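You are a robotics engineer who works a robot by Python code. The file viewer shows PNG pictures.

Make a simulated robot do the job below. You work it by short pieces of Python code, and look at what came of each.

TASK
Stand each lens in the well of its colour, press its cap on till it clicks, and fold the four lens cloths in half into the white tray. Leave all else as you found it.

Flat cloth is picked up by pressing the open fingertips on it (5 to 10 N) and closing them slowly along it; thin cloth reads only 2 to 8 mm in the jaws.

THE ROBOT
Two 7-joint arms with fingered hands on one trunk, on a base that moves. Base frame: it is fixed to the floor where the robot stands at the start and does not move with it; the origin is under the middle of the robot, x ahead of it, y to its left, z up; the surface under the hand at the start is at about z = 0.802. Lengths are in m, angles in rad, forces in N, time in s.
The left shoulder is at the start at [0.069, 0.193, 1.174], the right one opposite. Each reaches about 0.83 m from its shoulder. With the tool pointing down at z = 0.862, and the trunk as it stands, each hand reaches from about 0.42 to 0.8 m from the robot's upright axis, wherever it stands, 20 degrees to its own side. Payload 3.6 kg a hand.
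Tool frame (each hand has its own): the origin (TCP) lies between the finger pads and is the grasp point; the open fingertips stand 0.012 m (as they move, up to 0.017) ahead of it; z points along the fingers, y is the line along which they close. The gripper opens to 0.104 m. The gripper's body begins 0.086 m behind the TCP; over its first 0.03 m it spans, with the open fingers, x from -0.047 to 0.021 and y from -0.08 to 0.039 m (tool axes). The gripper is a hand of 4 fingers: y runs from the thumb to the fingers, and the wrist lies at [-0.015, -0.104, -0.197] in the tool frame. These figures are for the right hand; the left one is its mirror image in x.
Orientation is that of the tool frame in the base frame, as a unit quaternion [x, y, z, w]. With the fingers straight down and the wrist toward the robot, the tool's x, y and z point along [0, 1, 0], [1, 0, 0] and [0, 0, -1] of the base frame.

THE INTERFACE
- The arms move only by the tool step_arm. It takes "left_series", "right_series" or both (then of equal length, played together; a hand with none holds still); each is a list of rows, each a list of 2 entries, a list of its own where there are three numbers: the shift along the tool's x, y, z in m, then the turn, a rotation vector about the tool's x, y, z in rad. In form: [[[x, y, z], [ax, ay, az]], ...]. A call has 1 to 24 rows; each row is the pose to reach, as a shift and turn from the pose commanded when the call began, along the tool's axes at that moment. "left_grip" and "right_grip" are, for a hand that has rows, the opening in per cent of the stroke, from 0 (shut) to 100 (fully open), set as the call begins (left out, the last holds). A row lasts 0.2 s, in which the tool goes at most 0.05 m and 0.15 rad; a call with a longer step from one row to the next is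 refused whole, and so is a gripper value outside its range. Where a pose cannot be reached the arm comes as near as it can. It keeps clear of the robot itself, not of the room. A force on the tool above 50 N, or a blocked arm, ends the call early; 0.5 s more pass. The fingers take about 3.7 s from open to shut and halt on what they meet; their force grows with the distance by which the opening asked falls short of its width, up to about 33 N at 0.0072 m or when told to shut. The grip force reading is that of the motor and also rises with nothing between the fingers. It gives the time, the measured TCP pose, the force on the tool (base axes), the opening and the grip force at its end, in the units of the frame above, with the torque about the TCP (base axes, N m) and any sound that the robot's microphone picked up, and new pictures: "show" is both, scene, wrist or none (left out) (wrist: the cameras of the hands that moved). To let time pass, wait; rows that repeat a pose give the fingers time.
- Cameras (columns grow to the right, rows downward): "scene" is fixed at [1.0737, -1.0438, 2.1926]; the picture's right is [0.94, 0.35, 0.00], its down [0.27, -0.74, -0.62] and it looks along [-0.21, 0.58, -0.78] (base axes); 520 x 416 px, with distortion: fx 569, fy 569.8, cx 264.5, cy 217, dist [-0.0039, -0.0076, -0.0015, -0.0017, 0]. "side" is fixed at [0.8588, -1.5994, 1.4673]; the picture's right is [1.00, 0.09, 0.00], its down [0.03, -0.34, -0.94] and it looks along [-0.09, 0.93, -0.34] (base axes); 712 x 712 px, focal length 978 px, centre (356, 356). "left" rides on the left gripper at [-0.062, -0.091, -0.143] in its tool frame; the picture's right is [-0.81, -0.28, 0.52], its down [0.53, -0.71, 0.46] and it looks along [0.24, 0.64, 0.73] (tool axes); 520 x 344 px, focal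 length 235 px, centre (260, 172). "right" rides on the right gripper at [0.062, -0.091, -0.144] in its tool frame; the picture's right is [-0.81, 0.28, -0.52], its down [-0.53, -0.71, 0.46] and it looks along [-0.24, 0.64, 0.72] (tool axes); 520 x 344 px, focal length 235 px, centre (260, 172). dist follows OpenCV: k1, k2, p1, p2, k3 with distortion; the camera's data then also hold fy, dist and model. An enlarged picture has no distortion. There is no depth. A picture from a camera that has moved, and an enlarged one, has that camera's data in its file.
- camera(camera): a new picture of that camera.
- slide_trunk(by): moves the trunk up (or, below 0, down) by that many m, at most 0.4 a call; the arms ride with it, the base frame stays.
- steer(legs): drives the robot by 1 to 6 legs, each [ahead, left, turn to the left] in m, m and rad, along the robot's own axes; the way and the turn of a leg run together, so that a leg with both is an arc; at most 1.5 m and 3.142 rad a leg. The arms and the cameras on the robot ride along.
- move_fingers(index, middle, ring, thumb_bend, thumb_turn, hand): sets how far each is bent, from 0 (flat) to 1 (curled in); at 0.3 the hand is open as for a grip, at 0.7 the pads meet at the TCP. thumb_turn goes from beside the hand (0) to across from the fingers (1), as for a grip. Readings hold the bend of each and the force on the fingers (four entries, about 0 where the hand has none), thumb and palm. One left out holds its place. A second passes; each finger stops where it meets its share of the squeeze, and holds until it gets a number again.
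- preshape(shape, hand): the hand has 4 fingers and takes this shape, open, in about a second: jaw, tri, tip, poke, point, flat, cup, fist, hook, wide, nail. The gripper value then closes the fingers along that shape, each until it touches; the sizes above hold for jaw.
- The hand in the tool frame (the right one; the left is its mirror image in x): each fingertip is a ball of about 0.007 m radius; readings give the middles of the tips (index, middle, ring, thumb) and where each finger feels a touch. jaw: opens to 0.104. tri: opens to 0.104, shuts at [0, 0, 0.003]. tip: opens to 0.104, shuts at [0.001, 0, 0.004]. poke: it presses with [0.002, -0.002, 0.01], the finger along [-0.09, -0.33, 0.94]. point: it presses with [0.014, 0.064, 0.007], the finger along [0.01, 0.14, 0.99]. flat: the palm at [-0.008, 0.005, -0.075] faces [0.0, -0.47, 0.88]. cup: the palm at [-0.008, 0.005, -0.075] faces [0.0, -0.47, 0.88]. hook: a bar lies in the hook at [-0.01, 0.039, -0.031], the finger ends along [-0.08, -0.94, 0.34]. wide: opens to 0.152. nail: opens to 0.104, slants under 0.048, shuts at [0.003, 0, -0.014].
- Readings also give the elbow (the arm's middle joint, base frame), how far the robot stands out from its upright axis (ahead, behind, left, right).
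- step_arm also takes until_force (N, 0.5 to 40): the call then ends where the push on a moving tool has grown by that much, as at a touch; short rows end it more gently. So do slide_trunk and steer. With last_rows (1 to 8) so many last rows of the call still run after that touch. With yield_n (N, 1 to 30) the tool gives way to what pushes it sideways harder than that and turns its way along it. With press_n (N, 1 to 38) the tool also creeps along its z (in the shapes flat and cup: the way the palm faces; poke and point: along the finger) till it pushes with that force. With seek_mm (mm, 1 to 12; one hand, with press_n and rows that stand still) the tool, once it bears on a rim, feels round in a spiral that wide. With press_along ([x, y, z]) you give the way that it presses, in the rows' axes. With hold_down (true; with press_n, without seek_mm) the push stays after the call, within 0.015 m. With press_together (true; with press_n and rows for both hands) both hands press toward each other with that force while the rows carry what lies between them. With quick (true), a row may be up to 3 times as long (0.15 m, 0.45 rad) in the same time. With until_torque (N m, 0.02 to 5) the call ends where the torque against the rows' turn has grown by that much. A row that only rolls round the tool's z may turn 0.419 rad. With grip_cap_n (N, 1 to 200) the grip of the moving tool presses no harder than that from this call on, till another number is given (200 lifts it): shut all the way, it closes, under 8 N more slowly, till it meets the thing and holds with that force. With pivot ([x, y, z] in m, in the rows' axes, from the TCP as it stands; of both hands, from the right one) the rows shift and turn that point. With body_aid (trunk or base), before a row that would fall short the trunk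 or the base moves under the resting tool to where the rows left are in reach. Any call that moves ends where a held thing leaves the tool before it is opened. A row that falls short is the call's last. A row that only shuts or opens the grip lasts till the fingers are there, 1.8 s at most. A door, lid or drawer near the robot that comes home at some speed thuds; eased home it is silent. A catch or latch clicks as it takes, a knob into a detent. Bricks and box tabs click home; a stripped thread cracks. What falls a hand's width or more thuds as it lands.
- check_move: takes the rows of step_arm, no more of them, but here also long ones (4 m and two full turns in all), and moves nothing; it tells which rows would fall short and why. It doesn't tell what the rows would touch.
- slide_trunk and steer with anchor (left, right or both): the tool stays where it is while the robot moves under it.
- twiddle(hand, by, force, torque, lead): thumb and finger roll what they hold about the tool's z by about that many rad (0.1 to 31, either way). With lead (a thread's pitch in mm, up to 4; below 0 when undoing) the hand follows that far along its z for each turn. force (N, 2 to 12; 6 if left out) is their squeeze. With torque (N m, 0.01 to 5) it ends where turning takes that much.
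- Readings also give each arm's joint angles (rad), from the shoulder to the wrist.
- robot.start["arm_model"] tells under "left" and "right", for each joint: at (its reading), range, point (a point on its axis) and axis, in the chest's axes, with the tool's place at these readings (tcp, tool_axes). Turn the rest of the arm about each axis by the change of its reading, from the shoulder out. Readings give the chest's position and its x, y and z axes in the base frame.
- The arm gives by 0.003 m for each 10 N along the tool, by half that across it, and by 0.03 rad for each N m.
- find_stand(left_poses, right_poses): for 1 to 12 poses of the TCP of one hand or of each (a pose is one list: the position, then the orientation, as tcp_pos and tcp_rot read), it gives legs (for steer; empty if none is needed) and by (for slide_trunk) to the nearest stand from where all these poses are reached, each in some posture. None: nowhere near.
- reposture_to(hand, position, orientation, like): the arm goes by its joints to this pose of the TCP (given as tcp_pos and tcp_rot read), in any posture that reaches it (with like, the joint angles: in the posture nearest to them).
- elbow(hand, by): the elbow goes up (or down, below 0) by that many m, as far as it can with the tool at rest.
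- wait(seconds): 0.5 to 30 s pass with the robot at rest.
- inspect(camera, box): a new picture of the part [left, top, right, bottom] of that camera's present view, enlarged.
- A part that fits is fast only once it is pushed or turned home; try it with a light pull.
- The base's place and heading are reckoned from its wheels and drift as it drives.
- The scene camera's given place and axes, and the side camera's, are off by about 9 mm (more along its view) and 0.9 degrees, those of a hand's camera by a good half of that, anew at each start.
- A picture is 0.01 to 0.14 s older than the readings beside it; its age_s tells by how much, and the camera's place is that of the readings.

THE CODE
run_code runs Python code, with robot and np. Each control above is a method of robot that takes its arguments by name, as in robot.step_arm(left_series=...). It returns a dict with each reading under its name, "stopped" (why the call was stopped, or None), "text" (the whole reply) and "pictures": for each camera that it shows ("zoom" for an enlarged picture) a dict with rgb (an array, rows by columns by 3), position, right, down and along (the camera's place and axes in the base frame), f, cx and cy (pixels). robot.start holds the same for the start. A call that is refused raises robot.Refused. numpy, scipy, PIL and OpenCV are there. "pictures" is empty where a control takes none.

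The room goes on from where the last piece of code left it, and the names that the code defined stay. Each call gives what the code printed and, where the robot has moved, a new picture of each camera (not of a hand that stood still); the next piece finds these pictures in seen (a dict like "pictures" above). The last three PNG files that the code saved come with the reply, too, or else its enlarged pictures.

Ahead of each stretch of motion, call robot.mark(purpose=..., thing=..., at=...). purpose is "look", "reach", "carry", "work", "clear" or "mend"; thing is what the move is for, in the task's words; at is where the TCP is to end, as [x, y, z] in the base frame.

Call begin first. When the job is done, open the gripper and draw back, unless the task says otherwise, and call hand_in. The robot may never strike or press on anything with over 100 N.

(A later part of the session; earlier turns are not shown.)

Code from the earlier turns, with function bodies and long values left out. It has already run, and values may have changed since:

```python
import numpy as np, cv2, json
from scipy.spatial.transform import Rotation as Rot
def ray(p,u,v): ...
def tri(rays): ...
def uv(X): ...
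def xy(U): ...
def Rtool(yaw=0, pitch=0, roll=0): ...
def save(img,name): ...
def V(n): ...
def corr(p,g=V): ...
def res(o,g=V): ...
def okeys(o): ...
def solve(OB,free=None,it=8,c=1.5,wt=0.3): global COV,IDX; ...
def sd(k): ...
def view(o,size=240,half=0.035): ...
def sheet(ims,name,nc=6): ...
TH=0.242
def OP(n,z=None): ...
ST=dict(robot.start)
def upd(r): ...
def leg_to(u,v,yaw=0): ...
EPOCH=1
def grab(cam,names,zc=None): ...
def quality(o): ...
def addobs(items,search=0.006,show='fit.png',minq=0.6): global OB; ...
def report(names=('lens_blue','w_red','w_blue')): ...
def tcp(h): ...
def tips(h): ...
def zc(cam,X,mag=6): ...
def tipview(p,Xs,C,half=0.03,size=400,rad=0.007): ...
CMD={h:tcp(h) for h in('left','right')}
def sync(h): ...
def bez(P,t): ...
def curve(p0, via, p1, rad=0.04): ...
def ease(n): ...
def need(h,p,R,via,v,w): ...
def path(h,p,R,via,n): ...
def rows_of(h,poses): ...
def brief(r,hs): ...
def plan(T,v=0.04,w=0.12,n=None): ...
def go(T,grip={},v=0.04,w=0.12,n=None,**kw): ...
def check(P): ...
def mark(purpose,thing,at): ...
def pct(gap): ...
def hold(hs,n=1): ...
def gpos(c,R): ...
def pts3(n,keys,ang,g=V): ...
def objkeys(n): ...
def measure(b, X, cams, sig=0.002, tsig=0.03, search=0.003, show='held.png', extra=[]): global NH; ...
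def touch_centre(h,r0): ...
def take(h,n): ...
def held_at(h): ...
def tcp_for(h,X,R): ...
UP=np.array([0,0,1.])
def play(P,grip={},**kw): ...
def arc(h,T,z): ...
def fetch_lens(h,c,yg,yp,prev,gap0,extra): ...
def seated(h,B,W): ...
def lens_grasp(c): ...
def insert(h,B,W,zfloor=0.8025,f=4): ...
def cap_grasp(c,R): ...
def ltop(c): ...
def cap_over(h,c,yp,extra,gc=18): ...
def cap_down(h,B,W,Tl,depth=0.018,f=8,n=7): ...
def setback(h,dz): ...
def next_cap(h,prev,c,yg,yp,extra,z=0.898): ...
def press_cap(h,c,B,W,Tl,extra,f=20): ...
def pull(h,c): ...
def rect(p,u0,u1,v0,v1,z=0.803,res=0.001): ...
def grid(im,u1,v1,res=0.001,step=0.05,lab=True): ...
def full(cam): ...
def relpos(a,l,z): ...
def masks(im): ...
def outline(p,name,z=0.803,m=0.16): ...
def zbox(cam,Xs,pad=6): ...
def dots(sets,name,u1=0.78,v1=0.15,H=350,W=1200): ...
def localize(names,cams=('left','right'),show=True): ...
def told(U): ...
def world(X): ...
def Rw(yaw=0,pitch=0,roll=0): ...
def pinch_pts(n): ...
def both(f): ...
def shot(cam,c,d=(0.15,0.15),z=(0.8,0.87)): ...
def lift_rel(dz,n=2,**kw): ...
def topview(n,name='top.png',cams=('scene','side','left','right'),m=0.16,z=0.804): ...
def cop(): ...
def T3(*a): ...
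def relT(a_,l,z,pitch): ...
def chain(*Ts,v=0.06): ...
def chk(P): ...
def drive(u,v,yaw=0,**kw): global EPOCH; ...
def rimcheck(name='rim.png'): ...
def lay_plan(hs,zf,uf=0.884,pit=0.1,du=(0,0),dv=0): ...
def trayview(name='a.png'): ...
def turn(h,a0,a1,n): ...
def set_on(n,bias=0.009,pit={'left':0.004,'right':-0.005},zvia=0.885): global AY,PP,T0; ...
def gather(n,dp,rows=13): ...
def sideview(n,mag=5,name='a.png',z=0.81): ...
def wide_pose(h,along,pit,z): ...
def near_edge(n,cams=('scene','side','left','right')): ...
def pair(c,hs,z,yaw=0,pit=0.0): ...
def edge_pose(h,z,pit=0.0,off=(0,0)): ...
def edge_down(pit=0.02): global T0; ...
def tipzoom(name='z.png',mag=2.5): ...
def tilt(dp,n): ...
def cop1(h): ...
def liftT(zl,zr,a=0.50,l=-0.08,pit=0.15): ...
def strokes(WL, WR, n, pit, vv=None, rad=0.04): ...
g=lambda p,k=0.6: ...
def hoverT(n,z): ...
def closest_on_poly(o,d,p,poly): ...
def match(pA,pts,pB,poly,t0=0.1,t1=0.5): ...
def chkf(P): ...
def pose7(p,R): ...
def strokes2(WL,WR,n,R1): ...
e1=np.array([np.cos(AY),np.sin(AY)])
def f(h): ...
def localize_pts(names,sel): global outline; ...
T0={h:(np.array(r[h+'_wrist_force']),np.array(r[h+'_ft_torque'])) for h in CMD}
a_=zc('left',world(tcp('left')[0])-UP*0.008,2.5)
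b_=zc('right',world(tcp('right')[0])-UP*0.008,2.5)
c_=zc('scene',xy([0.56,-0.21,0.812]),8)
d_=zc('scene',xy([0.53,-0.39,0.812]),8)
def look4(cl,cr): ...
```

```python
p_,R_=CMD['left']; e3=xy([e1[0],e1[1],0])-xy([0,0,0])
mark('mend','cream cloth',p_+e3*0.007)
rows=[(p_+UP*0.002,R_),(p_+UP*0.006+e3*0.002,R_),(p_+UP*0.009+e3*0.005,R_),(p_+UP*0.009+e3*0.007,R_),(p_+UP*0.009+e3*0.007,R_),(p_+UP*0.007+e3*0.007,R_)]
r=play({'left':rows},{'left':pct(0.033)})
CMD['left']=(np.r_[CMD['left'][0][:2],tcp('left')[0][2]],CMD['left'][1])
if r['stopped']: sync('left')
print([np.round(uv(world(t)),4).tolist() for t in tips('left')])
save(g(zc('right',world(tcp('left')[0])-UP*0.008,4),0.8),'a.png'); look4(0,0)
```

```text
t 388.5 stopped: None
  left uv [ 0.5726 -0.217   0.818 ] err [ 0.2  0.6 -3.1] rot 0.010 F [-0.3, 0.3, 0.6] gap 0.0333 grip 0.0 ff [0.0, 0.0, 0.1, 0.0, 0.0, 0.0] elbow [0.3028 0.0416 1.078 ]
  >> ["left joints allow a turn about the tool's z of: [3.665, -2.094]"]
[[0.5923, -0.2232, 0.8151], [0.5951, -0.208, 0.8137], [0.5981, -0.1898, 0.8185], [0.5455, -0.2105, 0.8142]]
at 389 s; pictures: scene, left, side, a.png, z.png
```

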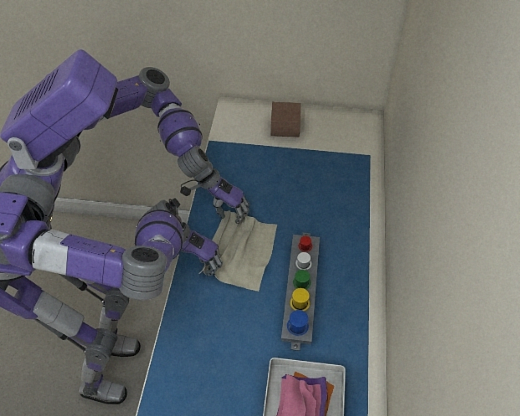

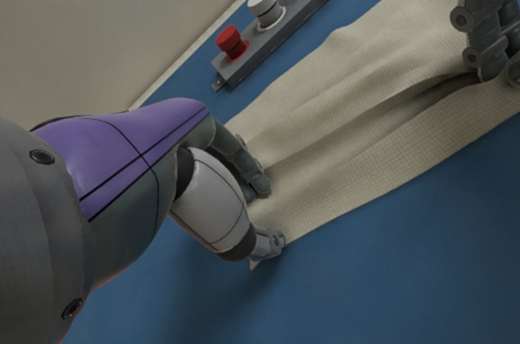

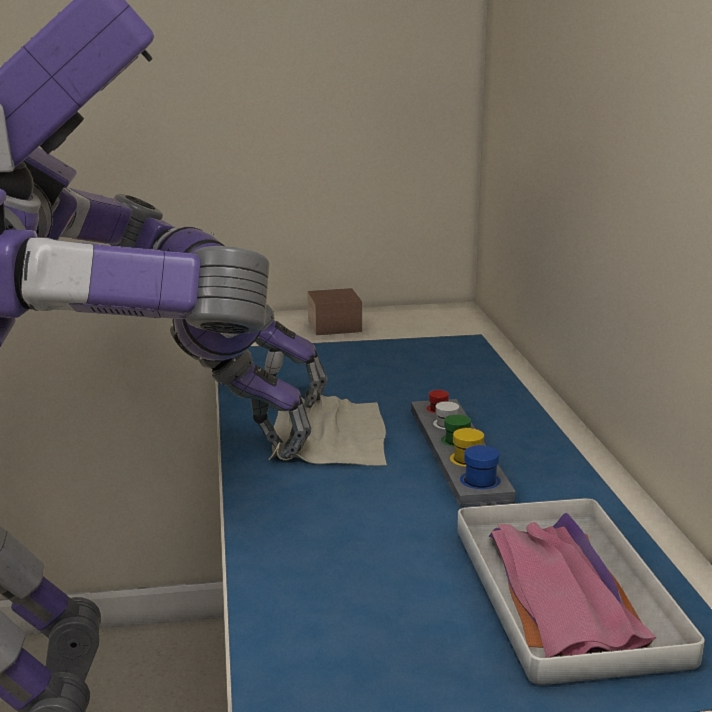

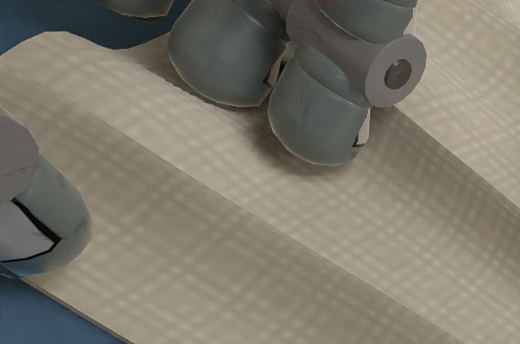

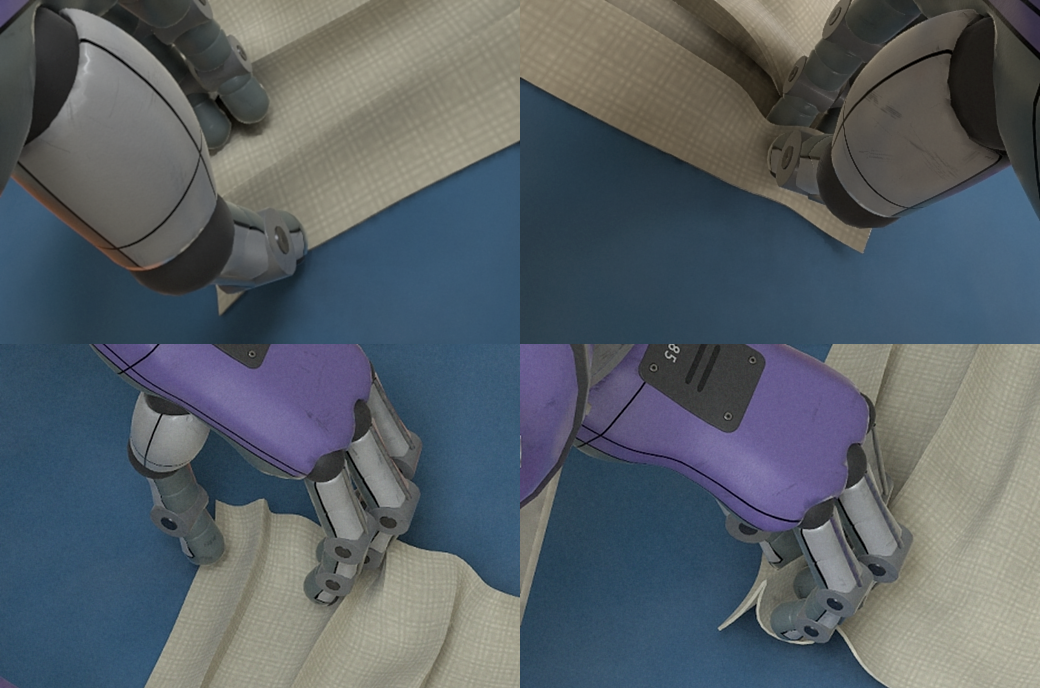

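```python
p_,R_=CMD['left']; T0['left']=(np.array(ST['left_wrist_force']),np.array(ST['left_ft_torque']))
R2=R_@Rot.from_rotvec([0.004,0,0]).as_matrix(); R2=Rot.from_rotvec(e3*0.05).as_matrix()@R2; q=p_+e3*0.001+np.cross(UP,e3)*-0.002
P={'left':[(q,R2)]*4}; print(chkf(P))
r=play(P,press_n=6); cop1('left')
r=play(hold(['left'],9),{'left':0},press_n=6,grip_cap_n=16); cop1('left'); print(ST['left_fingertips'])
save(g(zc('right',world(tcp('left')[0])-UP*0.008,4),0.8),'a.png'); look4(0,0)
```

```text
every row is in reach
t 389.8 stopped: None
  left uv [ 0.5744 -0.2195  0.8152] err [1.4 0.5 0. ] rot 0.019 F [-1.5, 0.9, 4.1] gap 0.0343 grip 0.0 ff [0.1, 0.0, 0.0, 0.0, 0.0, 0.0] elbow [0.3103 0.0346 1.072 ]
  >> ['left_mean force: [-1.13, 0.8, 3.94]', 'right_mean force: [-1.2, 0.49, 6.44]', "left joints allow a turn about the tool's z of: [3.665, -2.094]"]
left F [-1.0212  0.8701  3.5   ] cop ahead 0.034 left -0.010 tips z [0.8108 0.8131 0.8173 0.8113] y [ 0.0231  0.0225  0.0236 -0.0251] ff [0.1, 0.0, 0.0, 0.0, 0.0, 0.0]
t 393.4 stopped: None
  left uv [ 0.5738 -0.2186  0.814 ] err [0.7 1.1 0. ] rot 0.017 F [-2.6, 2.5, 6.0] gap 0.0023 grip 16.1 ff [0.0, 0.0, 0.1, 0.1, 0.1, 0.1] elbow [0.3094 0.0349 1.072 ]
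  >> ['left_mean force: [-2.43, 1.78, 5.26]', 'right_mean force: [-1.08, 0.43, 6.29]', "left joints allow a turn about the tool's z of: [3.665, -2.094]"]
left F [-1.7058  2.6871  5.4   ] cop ahead 0.016 left 0.001 tips z [0.812  0.8106 0.8149 0.8121] y [ 0.0089  0.0001  0.0026 -0.0046] ff [0.0, 0.0, 0.1, 0.1, 0.1, 0.1]
[[-0.0047, 0.0089, 0.0018], [0.0103, 0.0001, 0.004], [0.0277, 0.0026, 0.0007], [-0.0014, -0.0046, 0.0018]]
at 393 s; pictures: scene, left, side, a.png, z.png
```

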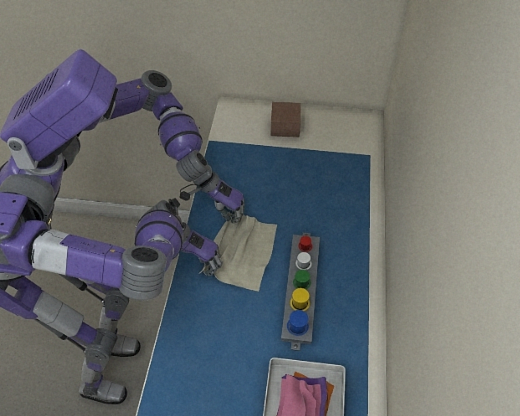

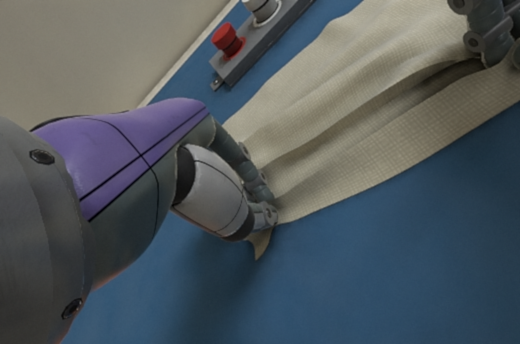

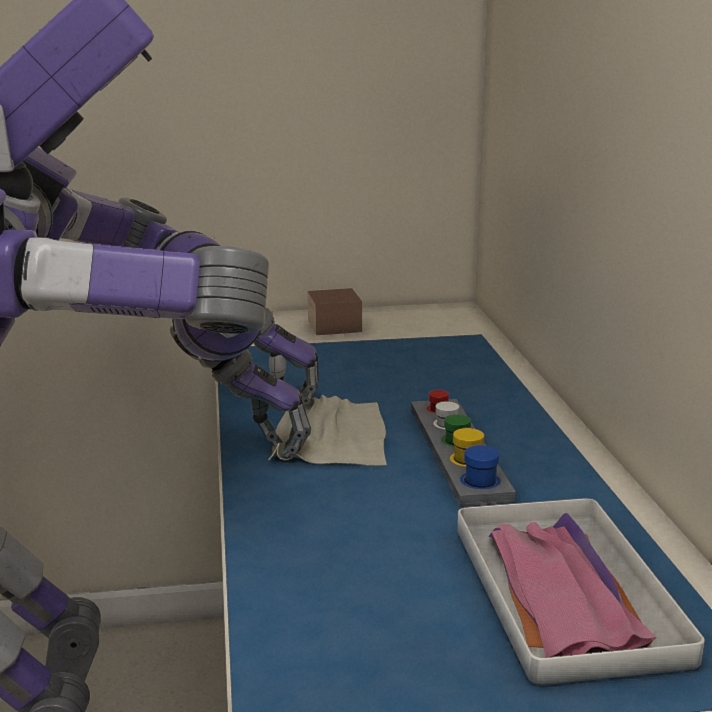

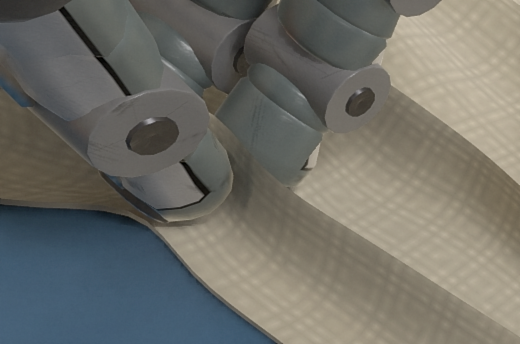

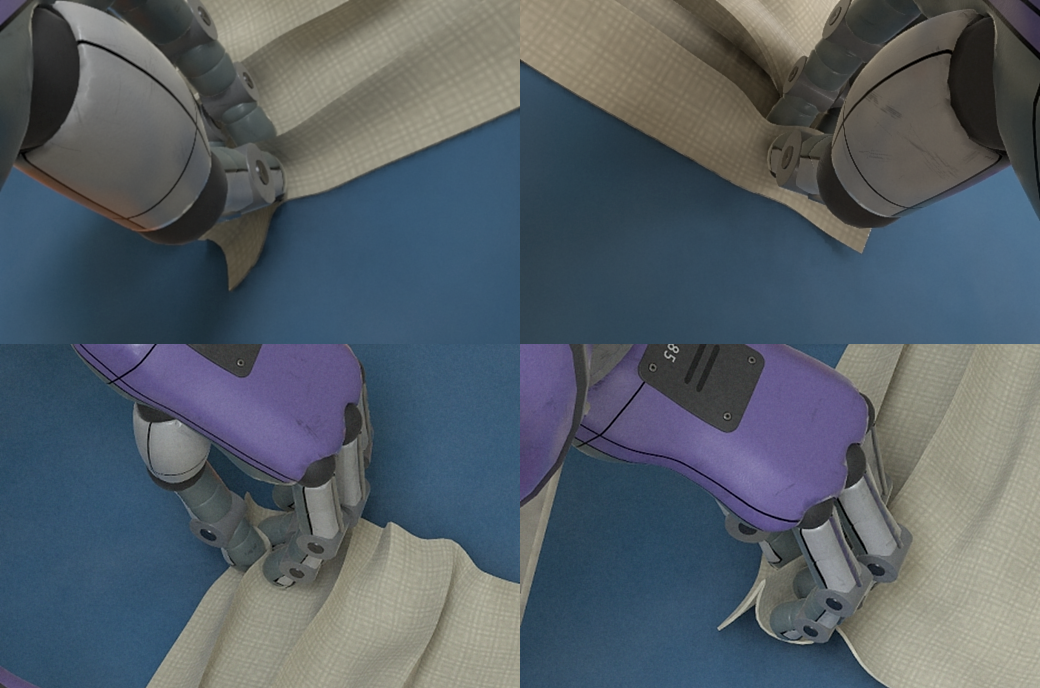

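```python
mark('carry','cream cloth',tcp('right')[0]+UP*0.03)
r=lift_rel(0.036,5)
for h in CMD: print(ST[h+'_fingertips'])
if r['stopped']: sync('left'); sync('right')
save(g(zc('right',world(tcp('left')[0])-UP*0.008,4),0.8),'a.png'); look4(0,0)
save(g(zc('side',xy([0.55,-0.34,0.83]),6),0.8),'b.png')
```

```text
t 394.7 stopped: None
  left uv [ 0.574  -0.2189  0.8471] err [0.9 0.8 0. ] rot 0.015 F [-0.2, -0.3, 0.2] gap 0.0023 grip 15.8 ff [0.1, 0.0, 0.1, 0.1, 0.1, 0.0] elbow [0.3096 0.04   1.084 ]
  right uv [ 0.5315 -0.3905  0.8479] err [ 0.2 -0.1  0. ] rot 0.008 F [0.2, -0.4, -0.4] gap 0.0102 grip 15.9 ff [0.0, 0.0, 0.0, 0.0, 0.0, 0.0] elbow [ 0.4642 -0.6481  1.163 ]
  >> ["left joints allow a turn about the tool's z of: [3.665, -1.92]", "right joints allow a turn about the tool's z of: [0.698, -1.396]"]
[[-0.0047, 0.0101, 0.002], [0.01, 0.0015, 0.0039], [0.0277, 0.0026, 0.0007], [-0.0019, -0.0044, 0.0005]]
[[0.006, 0.0146, 0.0038], [-0.0101, 0.0145, 0.0025], [-0.028, 0.0127, 0.0004], [0.0012, 0.0028, -0.0003]]
at 395 s; pictures: scene, right, left, side, a.png, z.png, b.png
```

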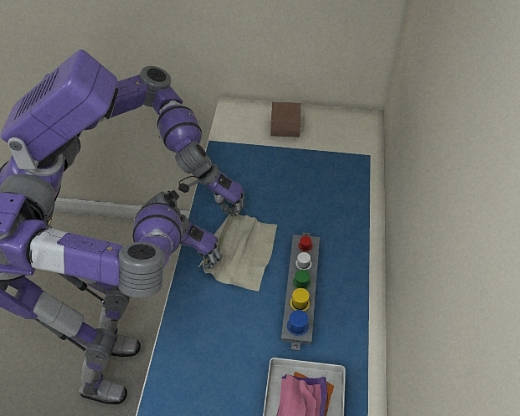

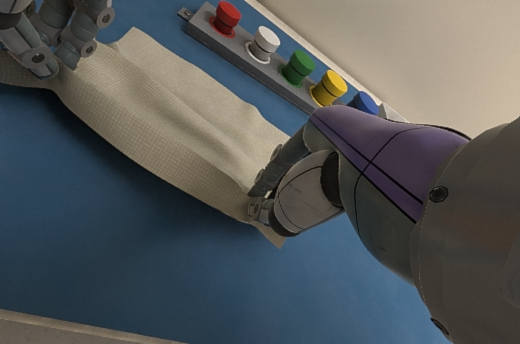

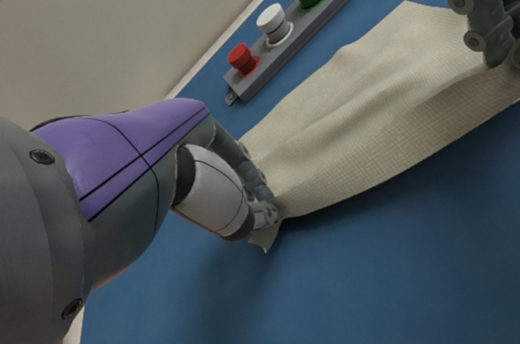

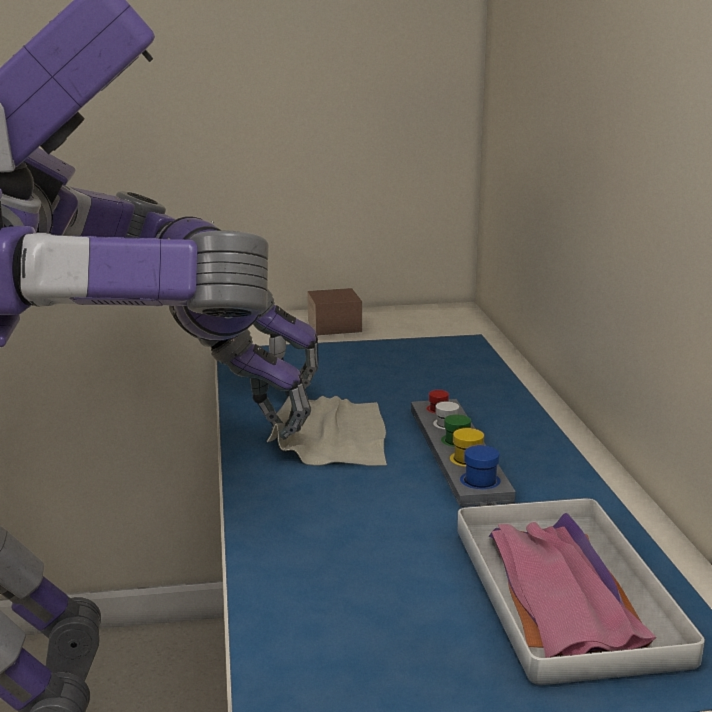

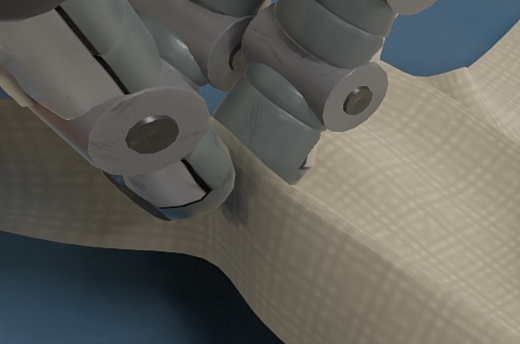

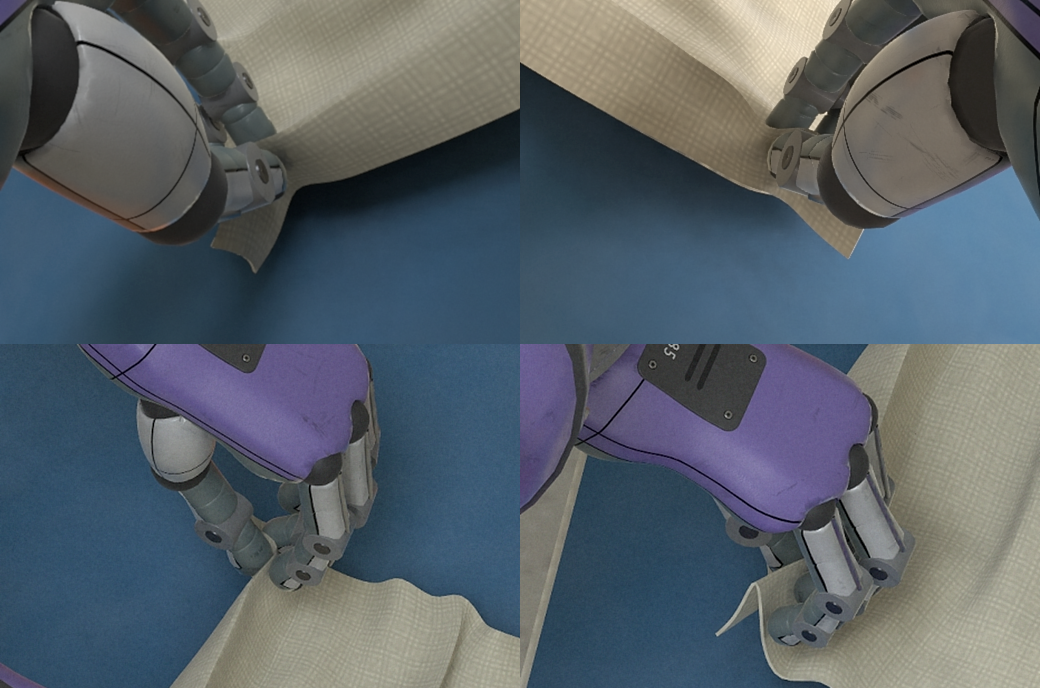

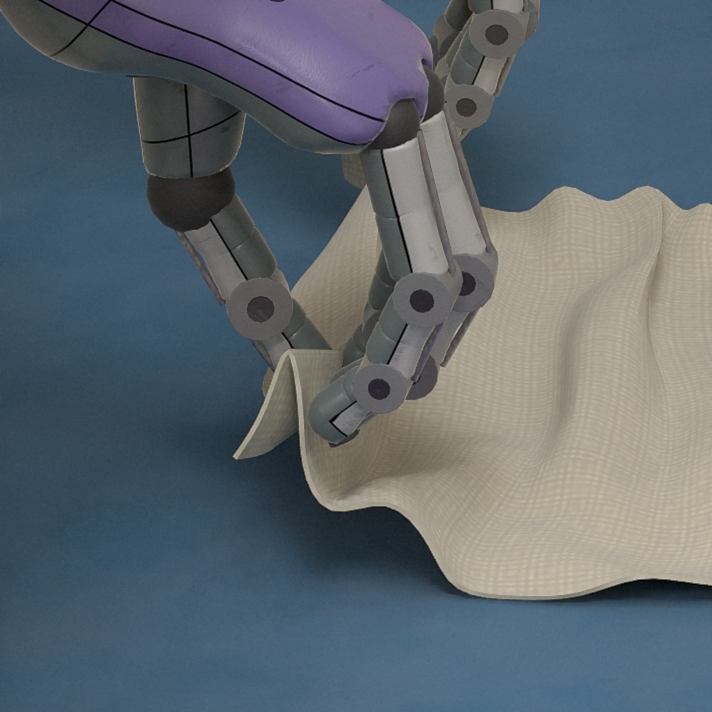

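```python
x0,y0,h0=ST['robot x, y, heading']; hd=h0-TH; b=uv([x0,y0]); print(b,hd)
def W_(h,a,l,z): return uv(world(relpos(a,l+(0.087 if h=='left' else -0.087),z)))
c0=(uv(tcp('left')[0])+uv(tcp('right')[0]))/2; l0=c0[1]-b[1]; a0=c0[0]-b[0]; print(a0,l0)
pts=[(a0+0.02,l0,0.92),(0.51,l0-0.005,1.0),(0.515,l0-0.03,1.055),(0.505,0.0,1.068),(0.50,-0.08,1.068)]
WL=[W_('left',*p) for p in pts]; WR=[W_('right',*p) for p in pts]
WL[0]=WL[0]+np.array([0.015,-0.001,0]); WR[0]=WR[0]+np.array([-0.015,0.001,0]); WL[1]=WL[1]+np.array([0.006,0,0]); WR[1]=WR[1]+np.array([-0.006,0,0])
R1={h:Rtool(hd,0.15) for h in CMD}
P=strokes2(WL,WR,22,R1); t=chkf(P); print(t[:300])
print(np.round([np.linalg.norm(a[0]-b_[0]) for a,b_ in zip(P['left'],P['right'])],3))
assert 'every row' in t
mark('carry','cream cloth',P['right'][-1][0])
r=play(P)
if r['stopped']: sync('left'); sync('right')
save(g(zc('side',xy([0.585,-0.50,0.95]),3.5),0.9),'a.png'); tipzoom(mag=1.5)
```

```text
[ 0.0836 -0.4125] -0.00799999999999998
0.46914517790712595 0.10776189979065492
every row is in reach
[0.176 0.176 0.175 0.175 0.175 0.175 0.174 0.174 0.174 0.174 0.174 0.174 0.174 0.174 0.174 0.174 0.174 0.174 0.174 0.174 0.174 0.174]
t 400.0 stopped: None
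  left uv [ 0.5819 -0.409   1.0681] err [-1.9  0.1  0.1] rot 0.014 F [-0.2, 0.6, 0.3] gap 0.0023 grip 16.1 ff [0.0, 0.0, 0.0, 0.0, 0.0, 0.0] elbow [ 0.4507 -0.1102  1.18  ]
  right uv [ 0.5827 -0.5824  1.068 ] err [0.2 1.1 0. ] rot 0.009 F [0.1, -0.5, -0.5] gap 0.0102 grip 16.3 ff [0.0, 0.0, 0.0, 0.0, 0.0, 0.0] elbow [ 0.3244 -0.8557  1.25  ]
  >> ["left joints allow a turn about the tool's z of: [4.014, -1.745]", "right joints allow a turn about the tool's z of: [5.236, -0.698]"]
at 401 s; pictures: scene, right, left, side, a.png, z.png
```

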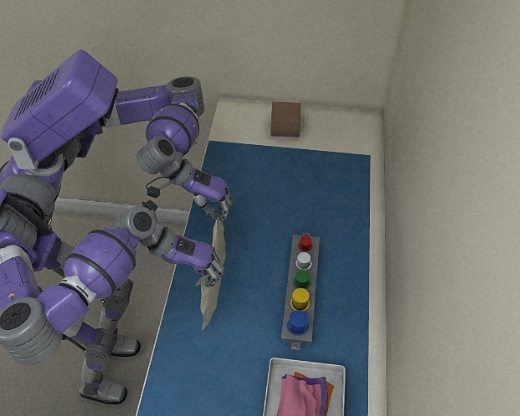

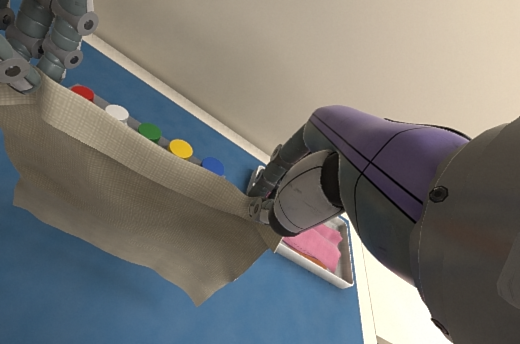

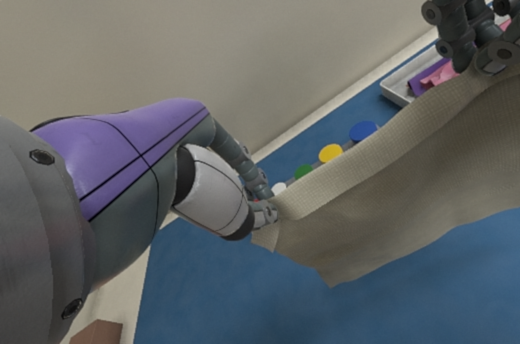

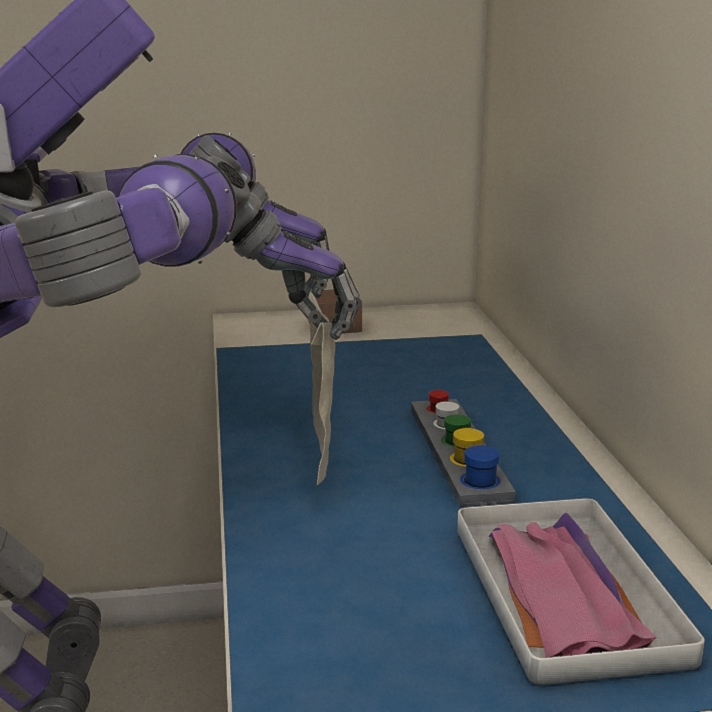

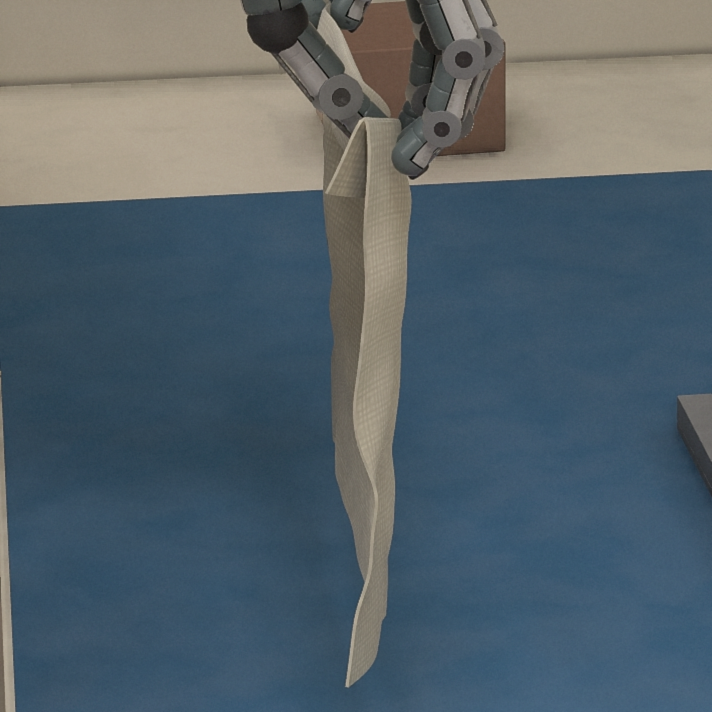

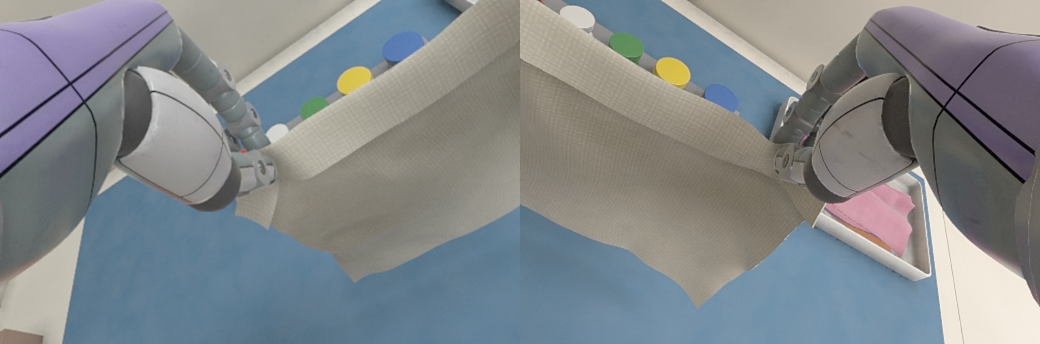

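```python
S={c:dict(seen[c],cam=c,ep=EPOCH) for c in('left','right','side','scene')}
X,e=tri([ray(corr(S['right']),197,305),ray(corr(S['side']),318,485),ray(corr(S['scene']),203,328)]); print('BR',uv(X),np.round(e,4))
X,e=tri([ray(corr(S['right']),13,204),ray(corr(S['left']),331,287)]); print('BL',uv(X),np.round(e,4))
for h in CMD: print(h,uv(world(tcp(h)[0])))
mark('carry','cream cloth',told([0.67,-0.905,1.068]))
r=drive(0.168,-0.738)
rimcheck()
zs=zc('side',xy([0.67,-0.85,0.94]),3); save(g(zs,0.9),'a.png')
```

```text
BR [ 0.5681 -0.6199  0.8673] [0.0019 0.0022 0.0031]
BL [ 0.581  -0.3849  0.8772] [0.0002 0.0002]
left [ 0.5807 -0.4059  1.0681]
right [ 0.5825 -0.5793  1.068 ]
t 404.4 stopped: None
  left uv [ 0.6654 -0.7348  1.0682] err [-1.8  0.1  0.1] rot 0.012 F [-0.8, 0.2, 0.7] gap 0.0023 grip 16.6 ff [0.0, 0.0, 0.0, 0.1, 0.1, 0.1] elbow [ 0.5349 -0.4369  1.18  ]
  right uv [ 0.6665 -0.9081  1.0682] err [0.2 1.1 0. ] rot 0.009 F [-0.2, -0.3, -0.6] gap 0.0102 grip 15.7 ff [0.0, 0.0, 0.1, 0.1, 0.0, 0.1] elbow [ 0.4081 -1.1802  1.251 ]
base [ 0.1707 -0.7357] -0.013999999999999985 [0.55, 0.26, 0.37, 0.51]
at 405 s; pictures: scene, right, left, side, rim.png, a.png
```

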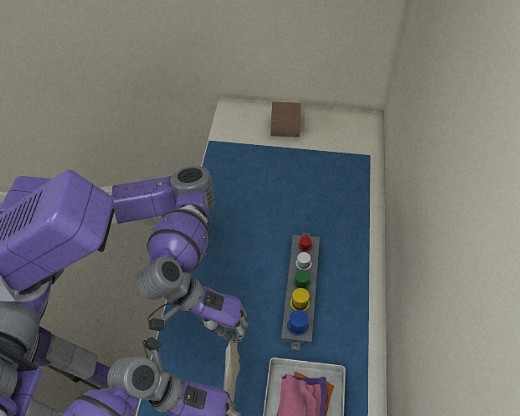

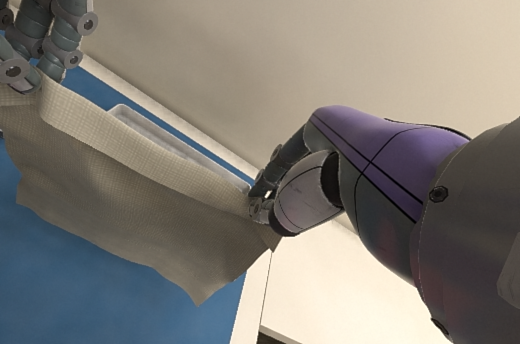

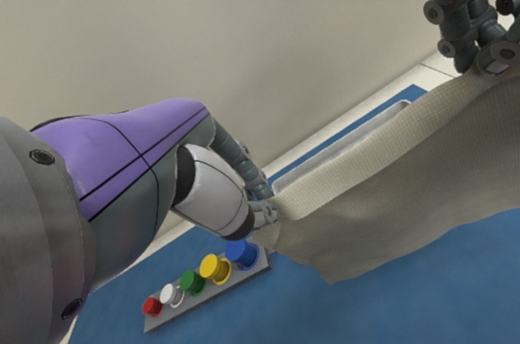

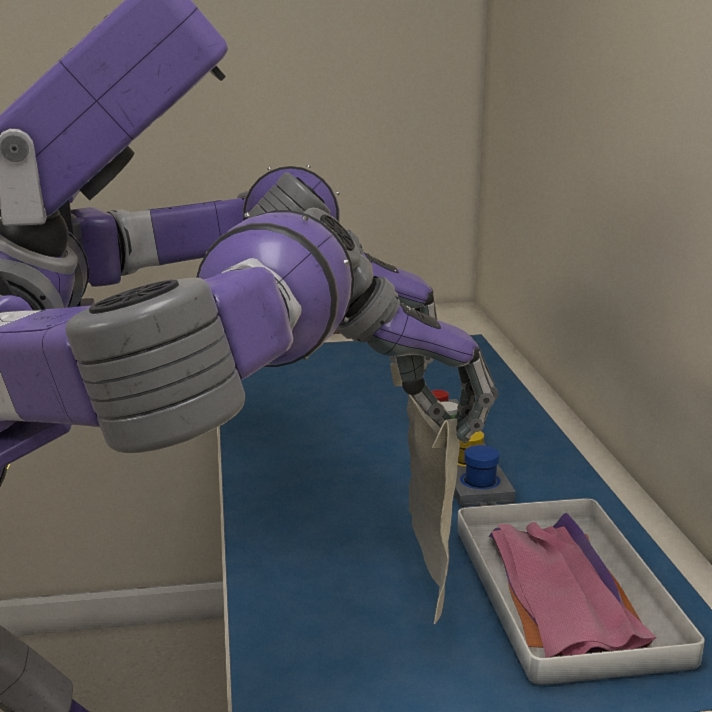

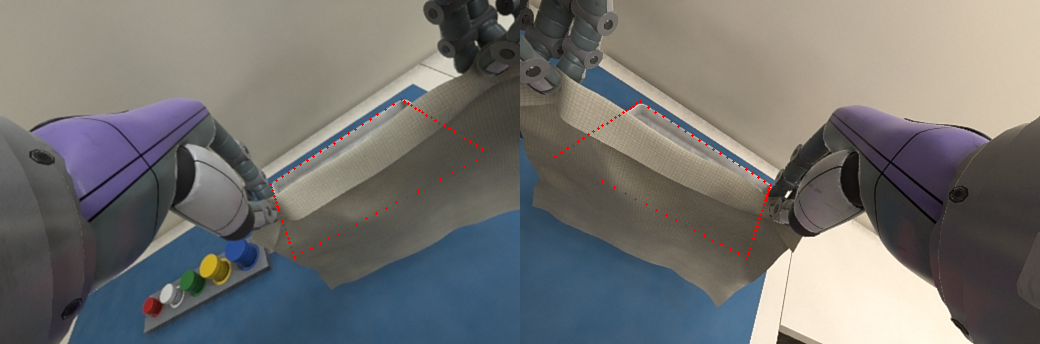

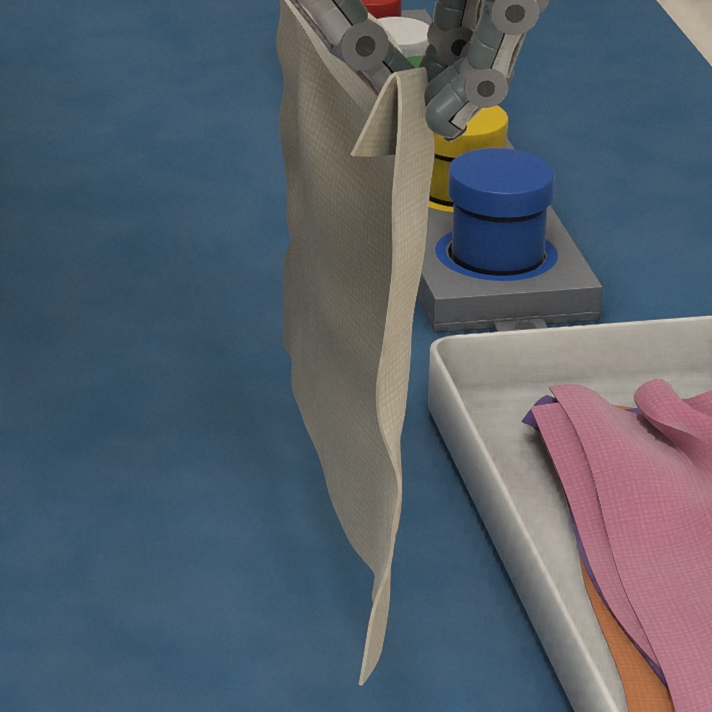

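```python
zs=zc('side',xy([0.67,-0.85,0.94]),3); zb=zc('right',xy([0.655,-0.94,0.87]),3); zb2=zc('right',xy([0.665,-0.71,0.87]),3); zb3=zc('left',xy([0.665,-0.71,0.87]),3); zt=zc('scene',xy([0.665,-0.72,0.93]),5)
save(g(zs,0.9),'a.png'); sheet([g(zb,0.8),g(zb2,0.8),g(zb3,0.8),g(zt,0.9)[:344]],'z.png',2)
za=zc('side',xy([0.83,-0.80,0.83]),4); zq=zc('scene',xy([0.83,-0.74,0.83]),6); sheet([g(za,0.9)[100:620],np.pad(g(zq,0.9),((0,520-zq['rgb'].shape[0]),(0,192),(0,0)))],'b.png',2)
```

```text
at 409 s; pictures: a.png, z.png, b.png
```

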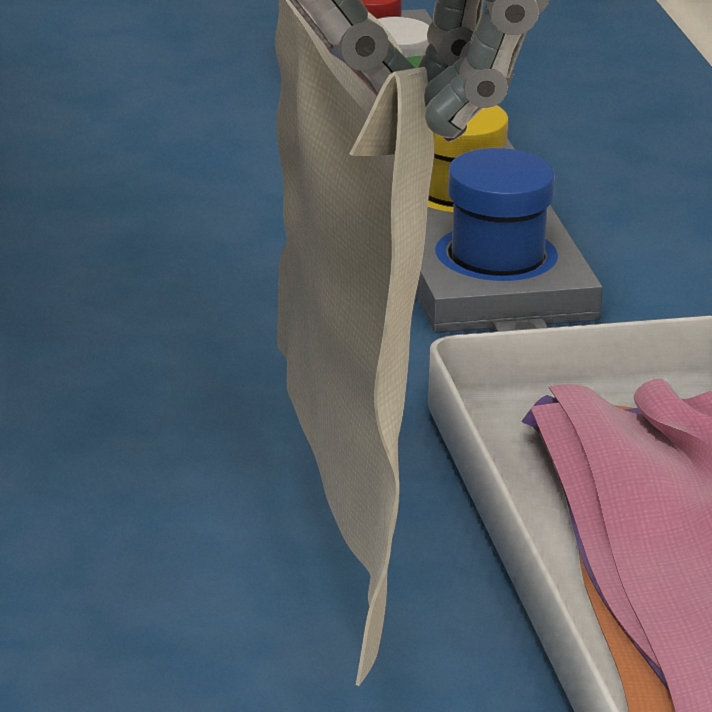

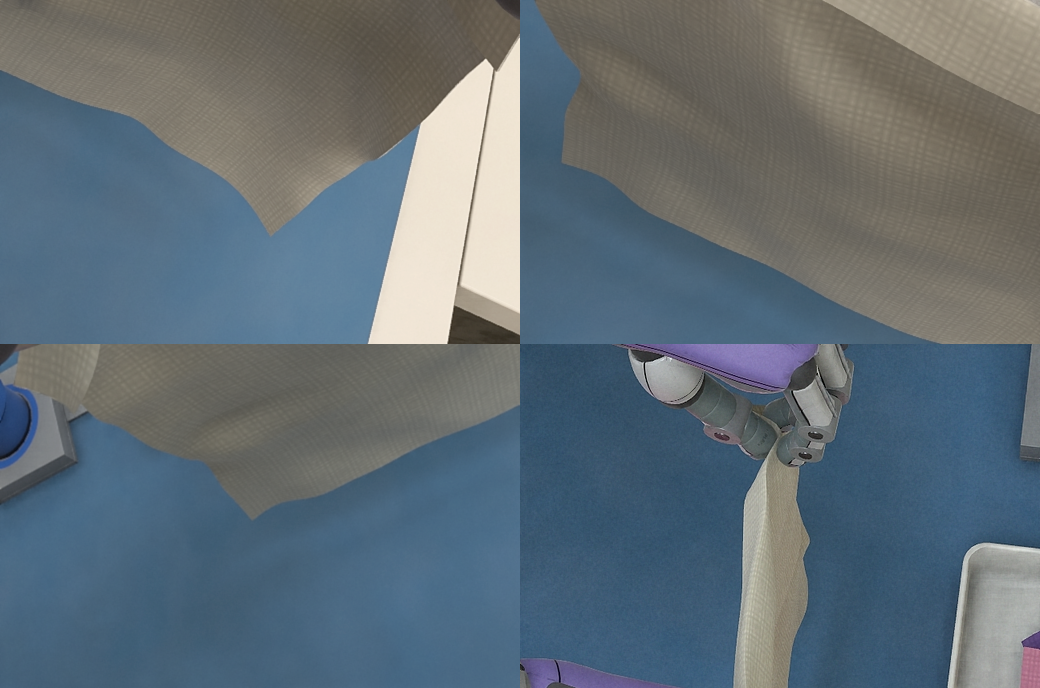

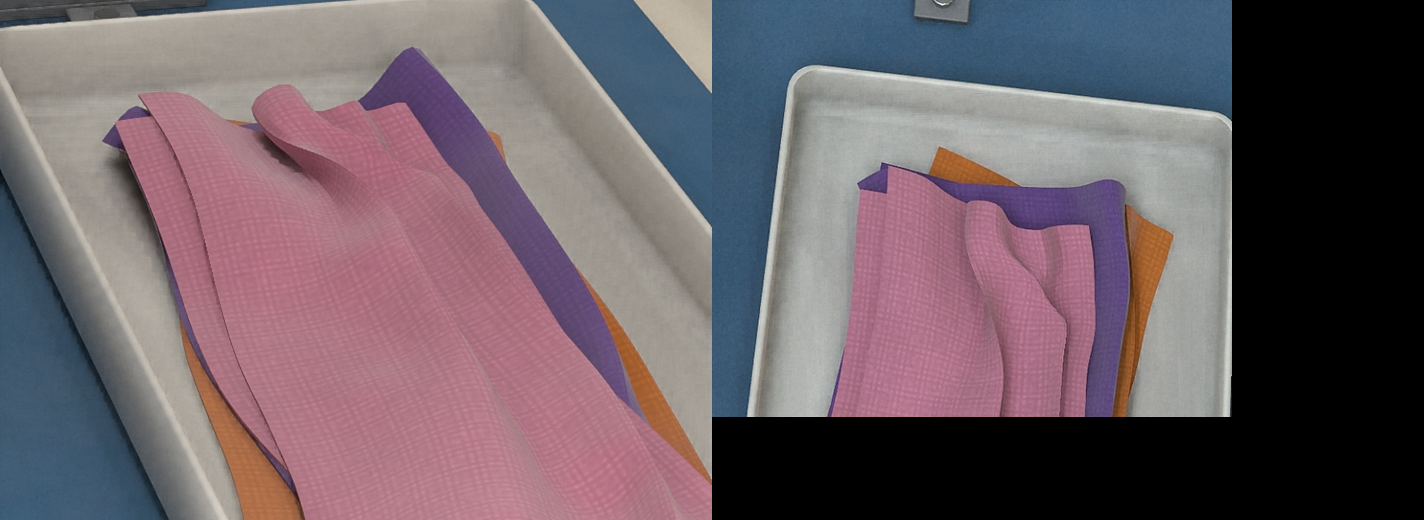

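```python
for nm,rs in (('BR',[(zb,271,236),(zs,358,685)]),('BL',[(zb2,42,163),(zb3,252,176),(zs,279,346)]),('BLalt',[(zb2,42,163),(zb3,252,176),(zs,288,391)]),('flapR',[(zb,497,72),(zs,350,155)]),
              ('pink top corner',[(za,139,196),(zq,176,166)]),('pink low corner',[(za,116,222),(zq,148,189)]),('pink loop',[(za,280,186),(zq,270,201)]),('pink fold corner',[(za,405,203),(zq,377,226)]),('purple fold',[(za,413,147),(zq,398,181)])):
    X,e=tri([ray(corr(p),a,b) for p,a,b in rs]); print(nm,uv(X),np.round(e,4))
for h in CMD: print(h,uv(world(tcp(h)[0])))
```

```text
BR [ 0.6504 -0.9481  0.8691] [0. 0.]
BL [ 0.671  -0.7058  0.8638] [0.0003 0.0005 0.0008]
BLalt [ 0.6789 -0.6978  0.8386] [0.002  0.0018 0.0016]
flapR [ 0.6472 -0.9298  1.0595] [0. 0.]
pink top corner [ 0.792  -0.6981  0.8294] [0.0001 0.0001]
pink low corner [ 0.7815 -0.7084  0.8268] [0.0002 0.0002]
pink loop [ 0.833  -0.7124  0.838 ] [0.0012 0.0012]
pink fold corner [ 0.8768 -0.7127  0.8277] [0.0002 0.0002]
purple fold [ 0.8839 -0.6973  0.8391] [0.0001 0.0001]
left [ 0.6661 -0.7312  1.0682]
right [ 0.6681 -0.9045  1.0682]
at 409 s; pictures: none, as the robot has not moved
```

```python
vl,vr=-0.724,-0.898
L1=[(0.72,1.04,),(0.775,1.031),(0.808,1.010),(0.855,0.961),(0.899,0.914)]
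R1={h:Rw(0,0.15) for h in CMD}
P1=strokes2([(u,vl,z+0.002) for u,z in L1],[(u,vr,z-0.002) for u,z in L1],20,R1); t=chkf(P1); print(t[:300])
keep=dict(CMD)
for h in CMD: CMD[h]=P1[h][-1]
L2=[(0.865,0.908),(0.83,0.892),(0.80,0.868),(0.79,0.853),(0.797,0.846),(0.808,0.843)]
P2=strokes2([(u,vl,z) for u,z in L2],[(u,vr,z) for u,z in L2],12,{h:Rw(0,0.0) for h in CMD})
CMD.update(keep)
t2=chkf({h:P1[h][1::2]+P2[h] for h in CMD}); print(t2[:300])
assert 'every row' in t and 'every row' in t2
mark('work','cream cloth',P1['right'][-1][0])
r=play(P1)
if r['stopped']: sync('left'); sync('right')
trayview('a.png')
topview('tray',m=0.17,z=0.826,cams=('scene','side','left','right'))
```

```text
every row is in reach
every row is in reach
t 417.1 stopped: None
  left uv [ 0.8979 -0.7271  0.9184] err [-0.9  1.6  2.4] rot 0.014 F [-0.1, 0.4, 0.2] gap 0.002 grip 16.1 ff [0.0, 0.0, 0.1, 0.0, 0.1, 0.0] elbow [ 0.5475 -0.5193  1.111 ]
  right uv [ 0.8977 -0.9022  0.9118] err [ 0.2  0.7 -0.2] rot 0.010 F [-0.3, -0.5, -0.5] gap 0.0102 grip 16.1 ff [0.0, 0.0, 0.0, 0.0, 0.1, 0.1] elbow [ 0.5239 -1.0574  1.166 ]
  >> ["left joints allow a turn about the tool's z of: [1.047, -0.698]", "right joints allow a turn about the tool's z of: [1.222, -0.349]"]
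at 418 s; pictures: scene, right, left, side, a.png, top.png
```

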